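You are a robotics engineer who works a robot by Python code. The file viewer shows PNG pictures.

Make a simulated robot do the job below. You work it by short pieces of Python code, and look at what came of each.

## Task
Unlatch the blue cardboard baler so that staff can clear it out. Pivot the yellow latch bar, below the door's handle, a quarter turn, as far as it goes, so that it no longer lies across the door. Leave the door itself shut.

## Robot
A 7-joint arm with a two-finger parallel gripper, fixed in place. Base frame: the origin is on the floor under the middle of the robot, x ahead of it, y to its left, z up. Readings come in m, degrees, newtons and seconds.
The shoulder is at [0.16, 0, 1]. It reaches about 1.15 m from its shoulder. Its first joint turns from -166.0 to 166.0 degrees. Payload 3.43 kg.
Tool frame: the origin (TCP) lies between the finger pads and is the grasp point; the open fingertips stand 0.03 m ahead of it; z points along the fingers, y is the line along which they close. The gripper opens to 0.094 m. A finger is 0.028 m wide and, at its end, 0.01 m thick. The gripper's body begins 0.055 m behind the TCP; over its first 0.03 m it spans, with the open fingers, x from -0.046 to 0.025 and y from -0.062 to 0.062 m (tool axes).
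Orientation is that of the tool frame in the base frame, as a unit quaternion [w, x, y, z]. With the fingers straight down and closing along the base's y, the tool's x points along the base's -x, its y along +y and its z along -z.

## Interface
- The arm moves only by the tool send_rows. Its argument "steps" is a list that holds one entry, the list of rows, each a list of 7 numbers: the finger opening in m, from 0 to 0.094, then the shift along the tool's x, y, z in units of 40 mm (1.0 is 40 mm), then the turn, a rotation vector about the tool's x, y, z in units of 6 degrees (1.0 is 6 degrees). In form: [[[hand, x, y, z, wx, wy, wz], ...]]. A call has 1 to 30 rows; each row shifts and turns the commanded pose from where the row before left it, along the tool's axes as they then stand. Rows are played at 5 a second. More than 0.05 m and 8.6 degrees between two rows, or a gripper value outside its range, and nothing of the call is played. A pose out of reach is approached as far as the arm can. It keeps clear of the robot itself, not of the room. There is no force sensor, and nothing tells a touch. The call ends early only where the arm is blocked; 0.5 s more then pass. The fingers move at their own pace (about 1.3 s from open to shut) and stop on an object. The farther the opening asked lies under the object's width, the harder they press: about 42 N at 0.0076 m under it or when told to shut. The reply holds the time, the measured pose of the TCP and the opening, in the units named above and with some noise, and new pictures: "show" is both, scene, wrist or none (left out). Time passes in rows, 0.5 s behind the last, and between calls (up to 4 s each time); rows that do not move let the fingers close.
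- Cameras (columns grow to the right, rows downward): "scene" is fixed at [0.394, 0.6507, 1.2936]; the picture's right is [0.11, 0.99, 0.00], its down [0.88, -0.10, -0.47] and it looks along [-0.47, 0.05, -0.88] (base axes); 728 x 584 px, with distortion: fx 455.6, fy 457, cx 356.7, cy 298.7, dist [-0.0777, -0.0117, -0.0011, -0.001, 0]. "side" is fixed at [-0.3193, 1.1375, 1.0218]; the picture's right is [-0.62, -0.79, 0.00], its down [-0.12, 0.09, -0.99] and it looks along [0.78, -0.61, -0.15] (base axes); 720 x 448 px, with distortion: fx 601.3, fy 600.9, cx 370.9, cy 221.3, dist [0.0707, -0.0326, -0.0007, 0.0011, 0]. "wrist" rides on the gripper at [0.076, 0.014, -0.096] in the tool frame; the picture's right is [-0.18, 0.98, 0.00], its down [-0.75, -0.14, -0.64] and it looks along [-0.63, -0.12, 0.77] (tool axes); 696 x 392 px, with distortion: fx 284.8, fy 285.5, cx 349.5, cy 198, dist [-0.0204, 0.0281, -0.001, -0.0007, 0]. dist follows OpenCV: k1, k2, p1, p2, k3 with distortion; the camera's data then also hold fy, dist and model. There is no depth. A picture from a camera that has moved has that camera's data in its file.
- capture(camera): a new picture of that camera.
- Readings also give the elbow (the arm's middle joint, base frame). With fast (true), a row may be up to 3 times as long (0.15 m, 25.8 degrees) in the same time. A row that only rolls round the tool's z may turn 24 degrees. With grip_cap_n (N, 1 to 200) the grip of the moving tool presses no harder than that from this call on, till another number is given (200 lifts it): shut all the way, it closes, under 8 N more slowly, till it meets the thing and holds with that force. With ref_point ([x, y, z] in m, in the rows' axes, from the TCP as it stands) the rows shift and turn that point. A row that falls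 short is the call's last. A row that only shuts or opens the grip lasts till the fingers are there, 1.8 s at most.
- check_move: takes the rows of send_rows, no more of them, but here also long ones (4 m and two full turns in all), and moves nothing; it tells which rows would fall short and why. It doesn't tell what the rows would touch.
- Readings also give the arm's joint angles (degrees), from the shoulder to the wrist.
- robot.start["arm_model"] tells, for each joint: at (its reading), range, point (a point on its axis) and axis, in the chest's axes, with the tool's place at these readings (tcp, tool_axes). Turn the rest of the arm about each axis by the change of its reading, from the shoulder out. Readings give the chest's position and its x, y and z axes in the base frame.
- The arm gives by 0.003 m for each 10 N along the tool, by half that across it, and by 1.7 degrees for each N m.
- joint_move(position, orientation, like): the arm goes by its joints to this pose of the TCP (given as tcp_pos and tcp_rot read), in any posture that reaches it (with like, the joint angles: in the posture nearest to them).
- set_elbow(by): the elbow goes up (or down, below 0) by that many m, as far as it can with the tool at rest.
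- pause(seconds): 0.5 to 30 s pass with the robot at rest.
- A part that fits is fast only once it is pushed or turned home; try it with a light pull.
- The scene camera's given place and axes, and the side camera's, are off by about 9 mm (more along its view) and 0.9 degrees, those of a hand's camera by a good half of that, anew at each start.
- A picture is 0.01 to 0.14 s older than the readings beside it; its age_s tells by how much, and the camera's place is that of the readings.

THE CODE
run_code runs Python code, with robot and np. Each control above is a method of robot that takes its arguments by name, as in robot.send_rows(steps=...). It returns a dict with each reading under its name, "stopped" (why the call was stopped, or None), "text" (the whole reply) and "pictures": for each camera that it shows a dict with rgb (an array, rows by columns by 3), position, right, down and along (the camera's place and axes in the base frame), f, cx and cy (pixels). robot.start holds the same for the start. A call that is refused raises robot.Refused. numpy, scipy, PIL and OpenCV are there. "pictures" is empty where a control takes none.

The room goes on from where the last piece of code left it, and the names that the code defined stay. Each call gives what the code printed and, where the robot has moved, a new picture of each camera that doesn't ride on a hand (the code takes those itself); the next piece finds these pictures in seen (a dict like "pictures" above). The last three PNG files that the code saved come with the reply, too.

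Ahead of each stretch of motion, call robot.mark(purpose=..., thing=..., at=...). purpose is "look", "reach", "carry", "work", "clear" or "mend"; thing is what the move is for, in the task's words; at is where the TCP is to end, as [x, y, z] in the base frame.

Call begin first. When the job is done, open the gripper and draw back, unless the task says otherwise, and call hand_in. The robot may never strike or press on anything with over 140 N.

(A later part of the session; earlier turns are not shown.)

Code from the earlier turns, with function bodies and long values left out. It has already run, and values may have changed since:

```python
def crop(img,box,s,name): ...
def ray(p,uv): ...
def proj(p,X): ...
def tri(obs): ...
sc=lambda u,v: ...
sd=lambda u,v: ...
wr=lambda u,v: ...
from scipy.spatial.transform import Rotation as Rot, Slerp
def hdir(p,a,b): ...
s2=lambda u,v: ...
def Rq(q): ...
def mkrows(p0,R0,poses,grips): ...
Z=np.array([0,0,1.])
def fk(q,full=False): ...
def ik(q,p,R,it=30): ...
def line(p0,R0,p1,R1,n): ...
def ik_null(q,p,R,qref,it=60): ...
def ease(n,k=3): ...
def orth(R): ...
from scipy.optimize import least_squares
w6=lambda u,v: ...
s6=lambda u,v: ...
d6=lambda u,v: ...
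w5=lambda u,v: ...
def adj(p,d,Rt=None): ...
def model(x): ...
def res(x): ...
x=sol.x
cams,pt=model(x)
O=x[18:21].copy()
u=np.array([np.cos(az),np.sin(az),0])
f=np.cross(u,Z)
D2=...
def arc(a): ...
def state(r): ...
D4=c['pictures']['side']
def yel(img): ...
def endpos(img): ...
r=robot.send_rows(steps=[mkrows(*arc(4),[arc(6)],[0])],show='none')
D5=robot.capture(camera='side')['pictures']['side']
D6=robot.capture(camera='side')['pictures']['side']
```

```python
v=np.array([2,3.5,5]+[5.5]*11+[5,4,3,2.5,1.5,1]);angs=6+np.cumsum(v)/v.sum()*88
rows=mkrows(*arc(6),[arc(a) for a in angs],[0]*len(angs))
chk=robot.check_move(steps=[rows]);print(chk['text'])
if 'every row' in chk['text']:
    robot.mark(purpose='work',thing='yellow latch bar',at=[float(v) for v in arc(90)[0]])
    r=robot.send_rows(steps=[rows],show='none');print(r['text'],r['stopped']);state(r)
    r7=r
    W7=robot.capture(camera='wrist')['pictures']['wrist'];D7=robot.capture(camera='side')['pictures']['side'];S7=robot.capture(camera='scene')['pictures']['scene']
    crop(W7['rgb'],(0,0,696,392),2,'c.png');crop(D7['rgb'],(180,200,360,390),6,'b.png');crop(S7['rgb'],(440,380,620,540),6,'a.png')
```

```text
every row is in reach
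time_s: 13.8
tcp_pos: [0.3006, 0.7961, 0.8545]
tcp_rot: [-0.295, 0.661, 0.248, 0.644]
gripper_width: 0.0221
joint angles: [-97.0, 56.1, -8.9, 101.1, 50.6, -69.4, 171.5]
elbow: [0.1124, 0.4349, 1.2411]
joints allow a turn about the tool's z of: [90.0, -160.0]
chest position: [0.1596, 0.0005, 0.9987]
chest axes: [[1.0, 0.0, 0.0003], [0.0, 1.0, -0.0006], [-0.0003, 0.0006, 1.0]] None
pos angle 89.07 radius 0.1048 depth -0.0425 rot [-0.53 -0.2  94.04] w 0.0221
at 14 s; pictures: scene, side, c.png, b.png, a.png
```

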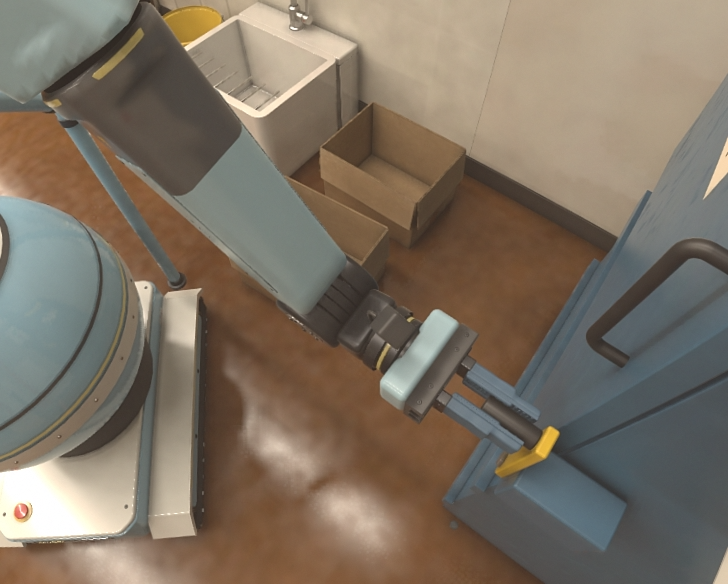

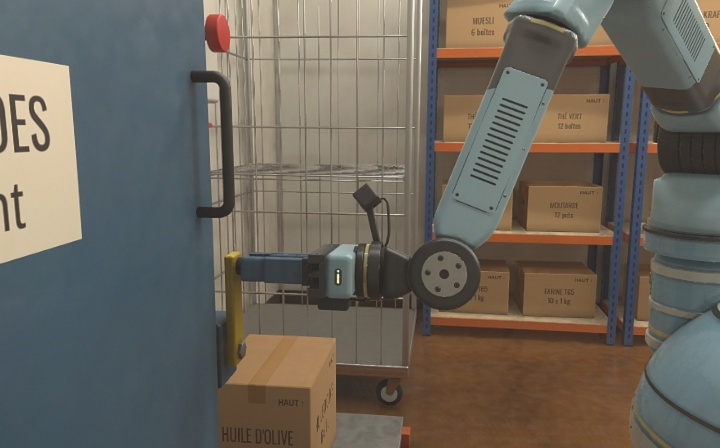

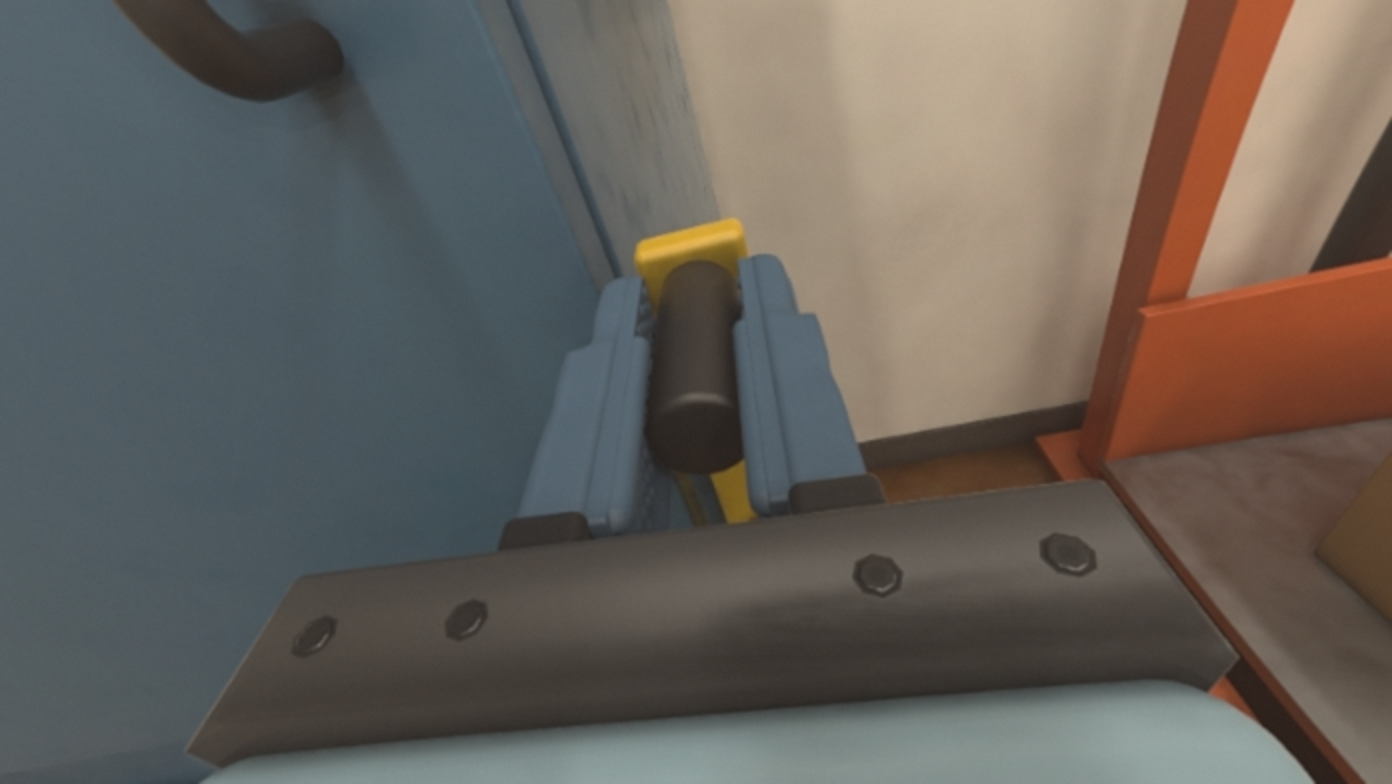

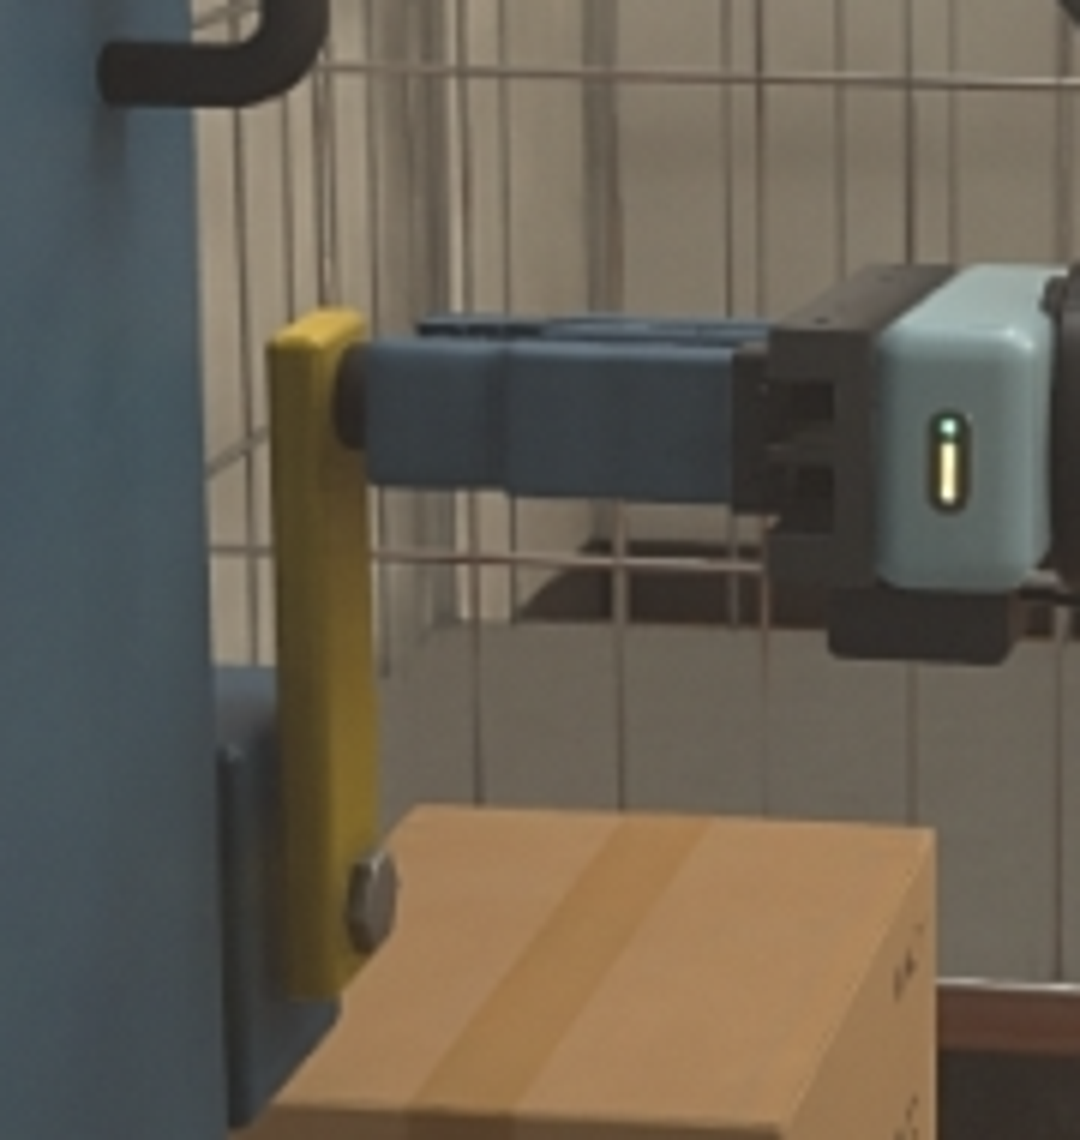

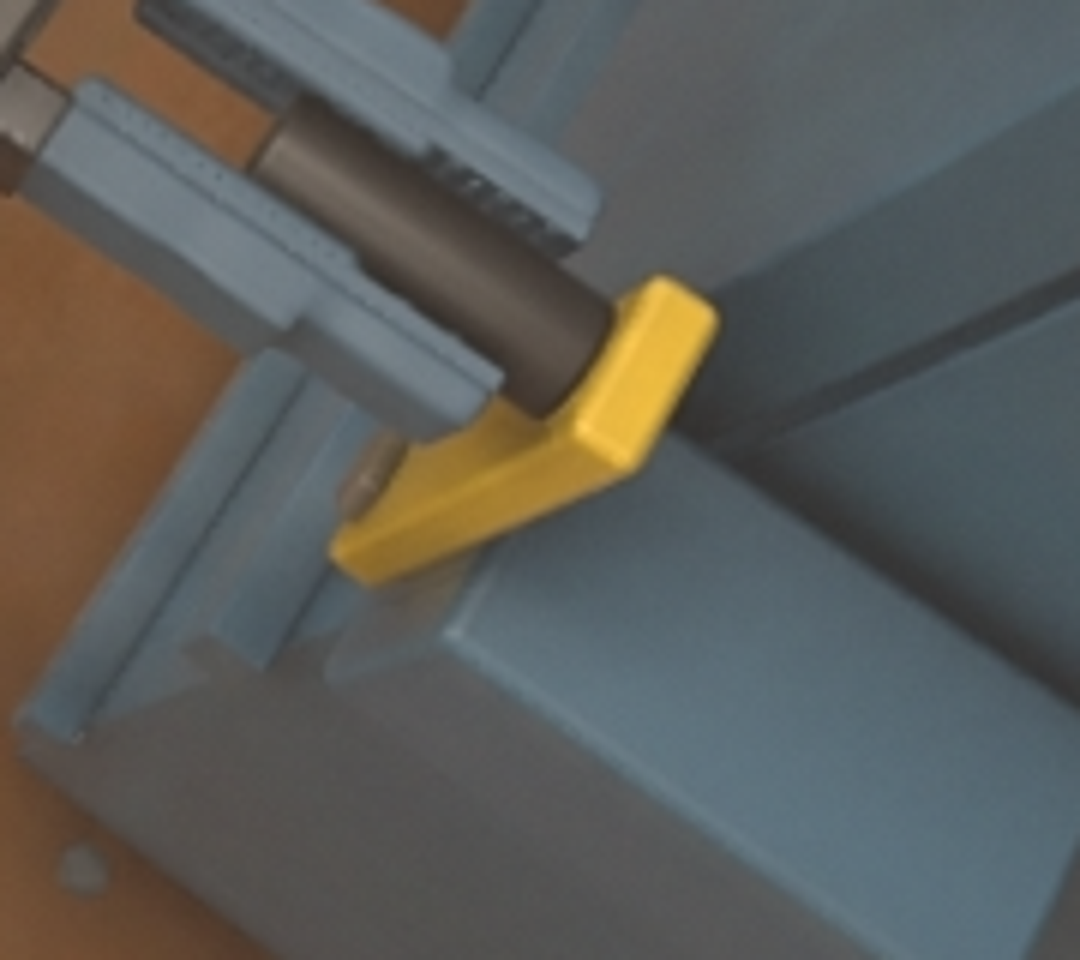

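```python
e1,hw=x[26],x[25]
s7=lambda u,v:(440+u/6-.5,380+v/6-.5)
d7=lambda u,v:(180+u/6-.5,200+v/6-.5)
def barpt(a,l,w,dep=0):
    Q=Rot.from_rotvec(f*np.radians(a)).as_matrix();return O+Q@(l*u+w*Z+dep*f)
print('seen',s7(658,274),s7(572,432),d7(320,345),d7(360,311))
for a in(86,88,90,92):
    print(a,proj(cams['s'],barpt(a,e1,-hw)).round(1),proj(cams['s'],barpt(a,e1,hw)).round(1),proj(cams['d'],barpt(a,e1,-hw)).round(1),proj(cams['d'],barpt(a,e1,hw)).round(1))
ob=[('s',-hw,s7(658,274)),('s',hw,s7(572,432)),('d',-hw,d7(320,345)),('d',hw,d7(360,311))]
so=least_squares(lambda a:np.concatenate([proj(cams[c],barpt(a[0],e1,w))-uv for c,w,uv in ob]),[90.]);print(so.x,so.fun.round(1))
```

```text
seen (549.1666666666666, 425.1666666666667) (534.8333333333334, 451.5) (232.83333333333334, 257.0) (239.5, 251.33333333333334)
86 [552.5 418.9] [539.6 443.2] [231.  257.5] [238.6 251.2]
88 [550.8 422.5] [537.2 447.2] [232.2 256.2] [239.8 250.7]
90 [548.9 426.1] [534.9 451.2] [233.4 255. ] [240.9 250.3]
92 [546.9 429.8] [532.4 455.3] [234.6 253.9] [242.  250.1]
[89.64995363] [ 0.1  0.3  0.5 -1.   0.3 -1.8  1.2 -0.9]
at 14 s; pictures: none, as the robot has not moved
```

```python
pe,Re=arc(90.5)
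back=[(pe-f*0.13*t,Re) for t in ease(8,2)]
poses=[(pe,Re),(pe,Re)]+back
rows=mkrows(*arc(94),poses,[0.06,0.06]+[0.06,0.066,0.074,0.082,0.09,0.094,0.094,0.094])
rows[1]=[0.06,0,0,0,0,0,0]
chk=robot.check_move(steps=[rows]);print(chk['text'])
if 'every row' in chk['text']:
    robot.mark(purpose='clear',thing='yellow latch bar',at=[float(v) for v in back[-1][0]])
    r=robot.send_rows(steps=[rows],show='none');print(r['text'],r['stopped'])
    W8=robot.capture(camera='wrist')['pictures']['wrist'];D8=robot.capture(camera='side')['pictures']['side'];S8=robot.capture(camera='scene')['pictures']['scene']
    crop(W8['rgb'],(0,0,696,392),2,'c.png');crop(D8['rgb'],(180,200,360,390),6,'b.png');crop(S8['rgb'],(440,380,620,540),6,'a.png')
```

```text
every row is in reach
time_s: 16.3
tcp_pos: [0.212, 0.7018, 0.8557]
tcp_rot: [-0.279, 0.655, 0.271, 0.648]
gripper_width: 0.094
joint angles: [-104.0, 51.7, -5.6, 114.9, 56.2, -78.4, 172.1]
elbow: [0.062, 0.4077, 1.2728]
joints allow a turn about the tool's z of: [0.0, -120.0]
chest position: [0.1601, -0.0, 0.9986]
chest axes: [[1.0, 0.0, -0.0002], [0.0, 1.0, -0.0001], [0.0002, 0.0001, 1.0]] None
at 16 s; pictures: scene, side, c.png, b.png, a.png
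```

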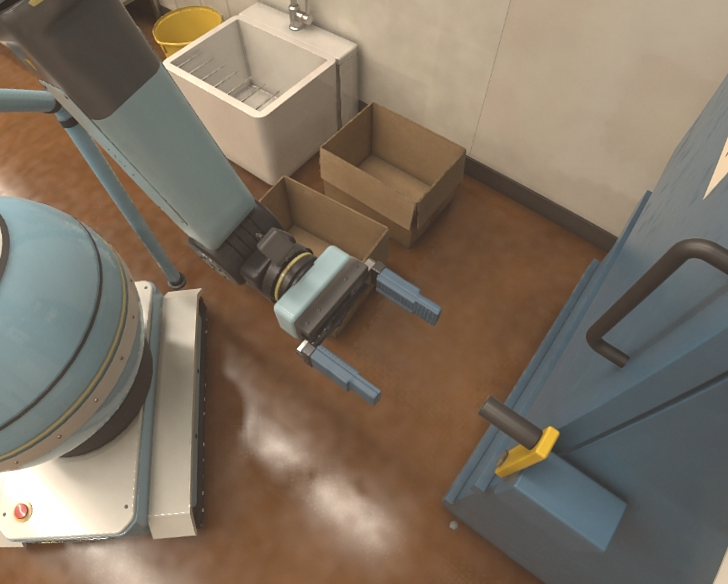

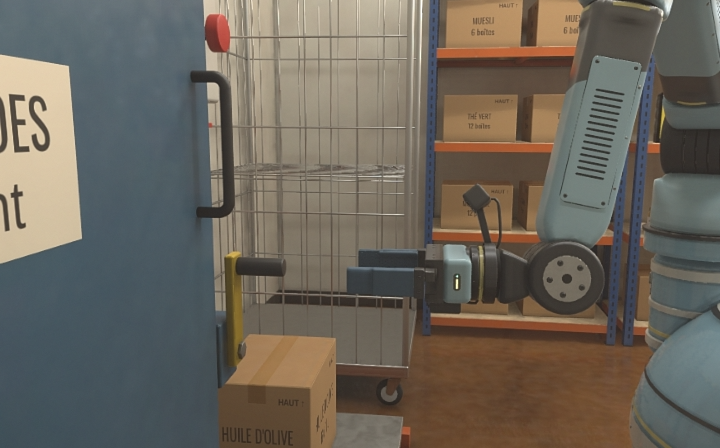

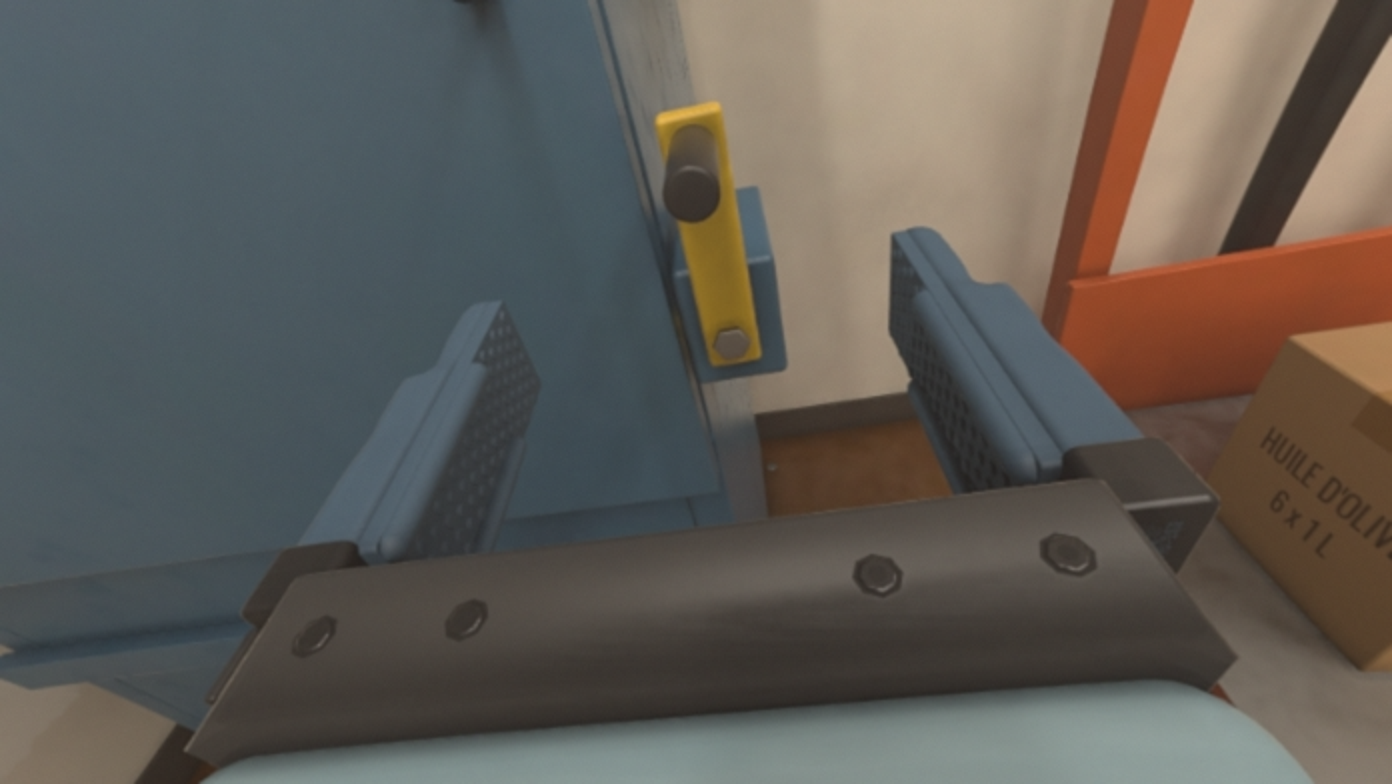

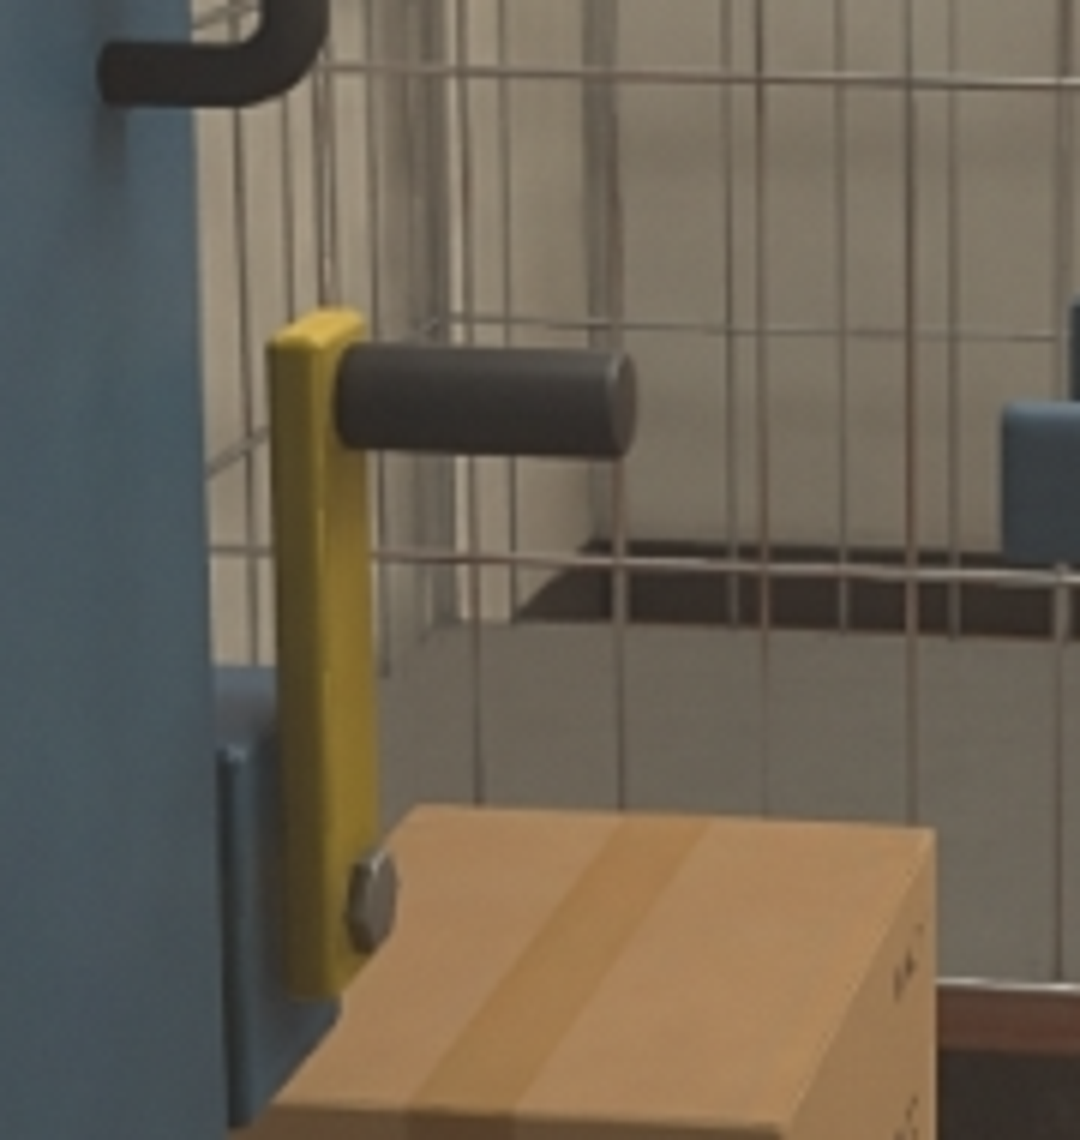

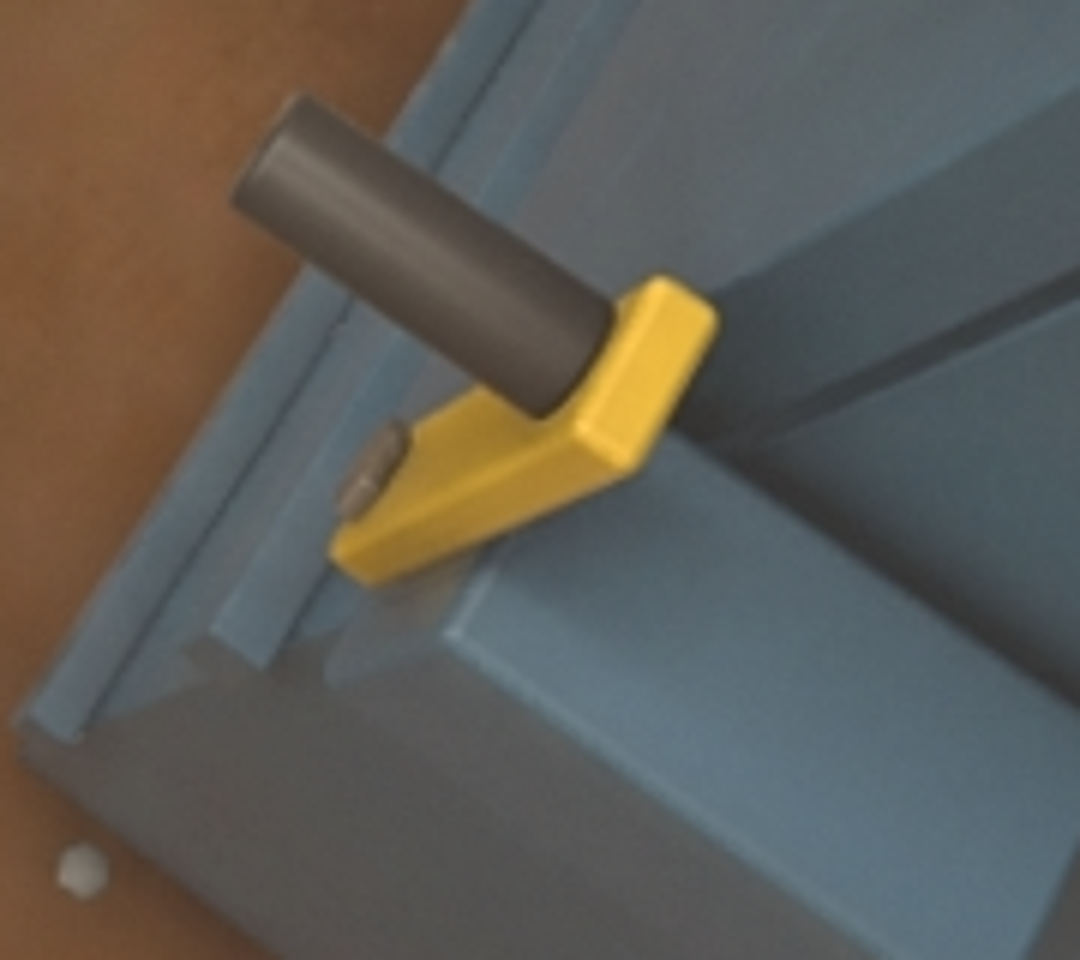

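Request:
hand_in()

```text
Handed in.
```

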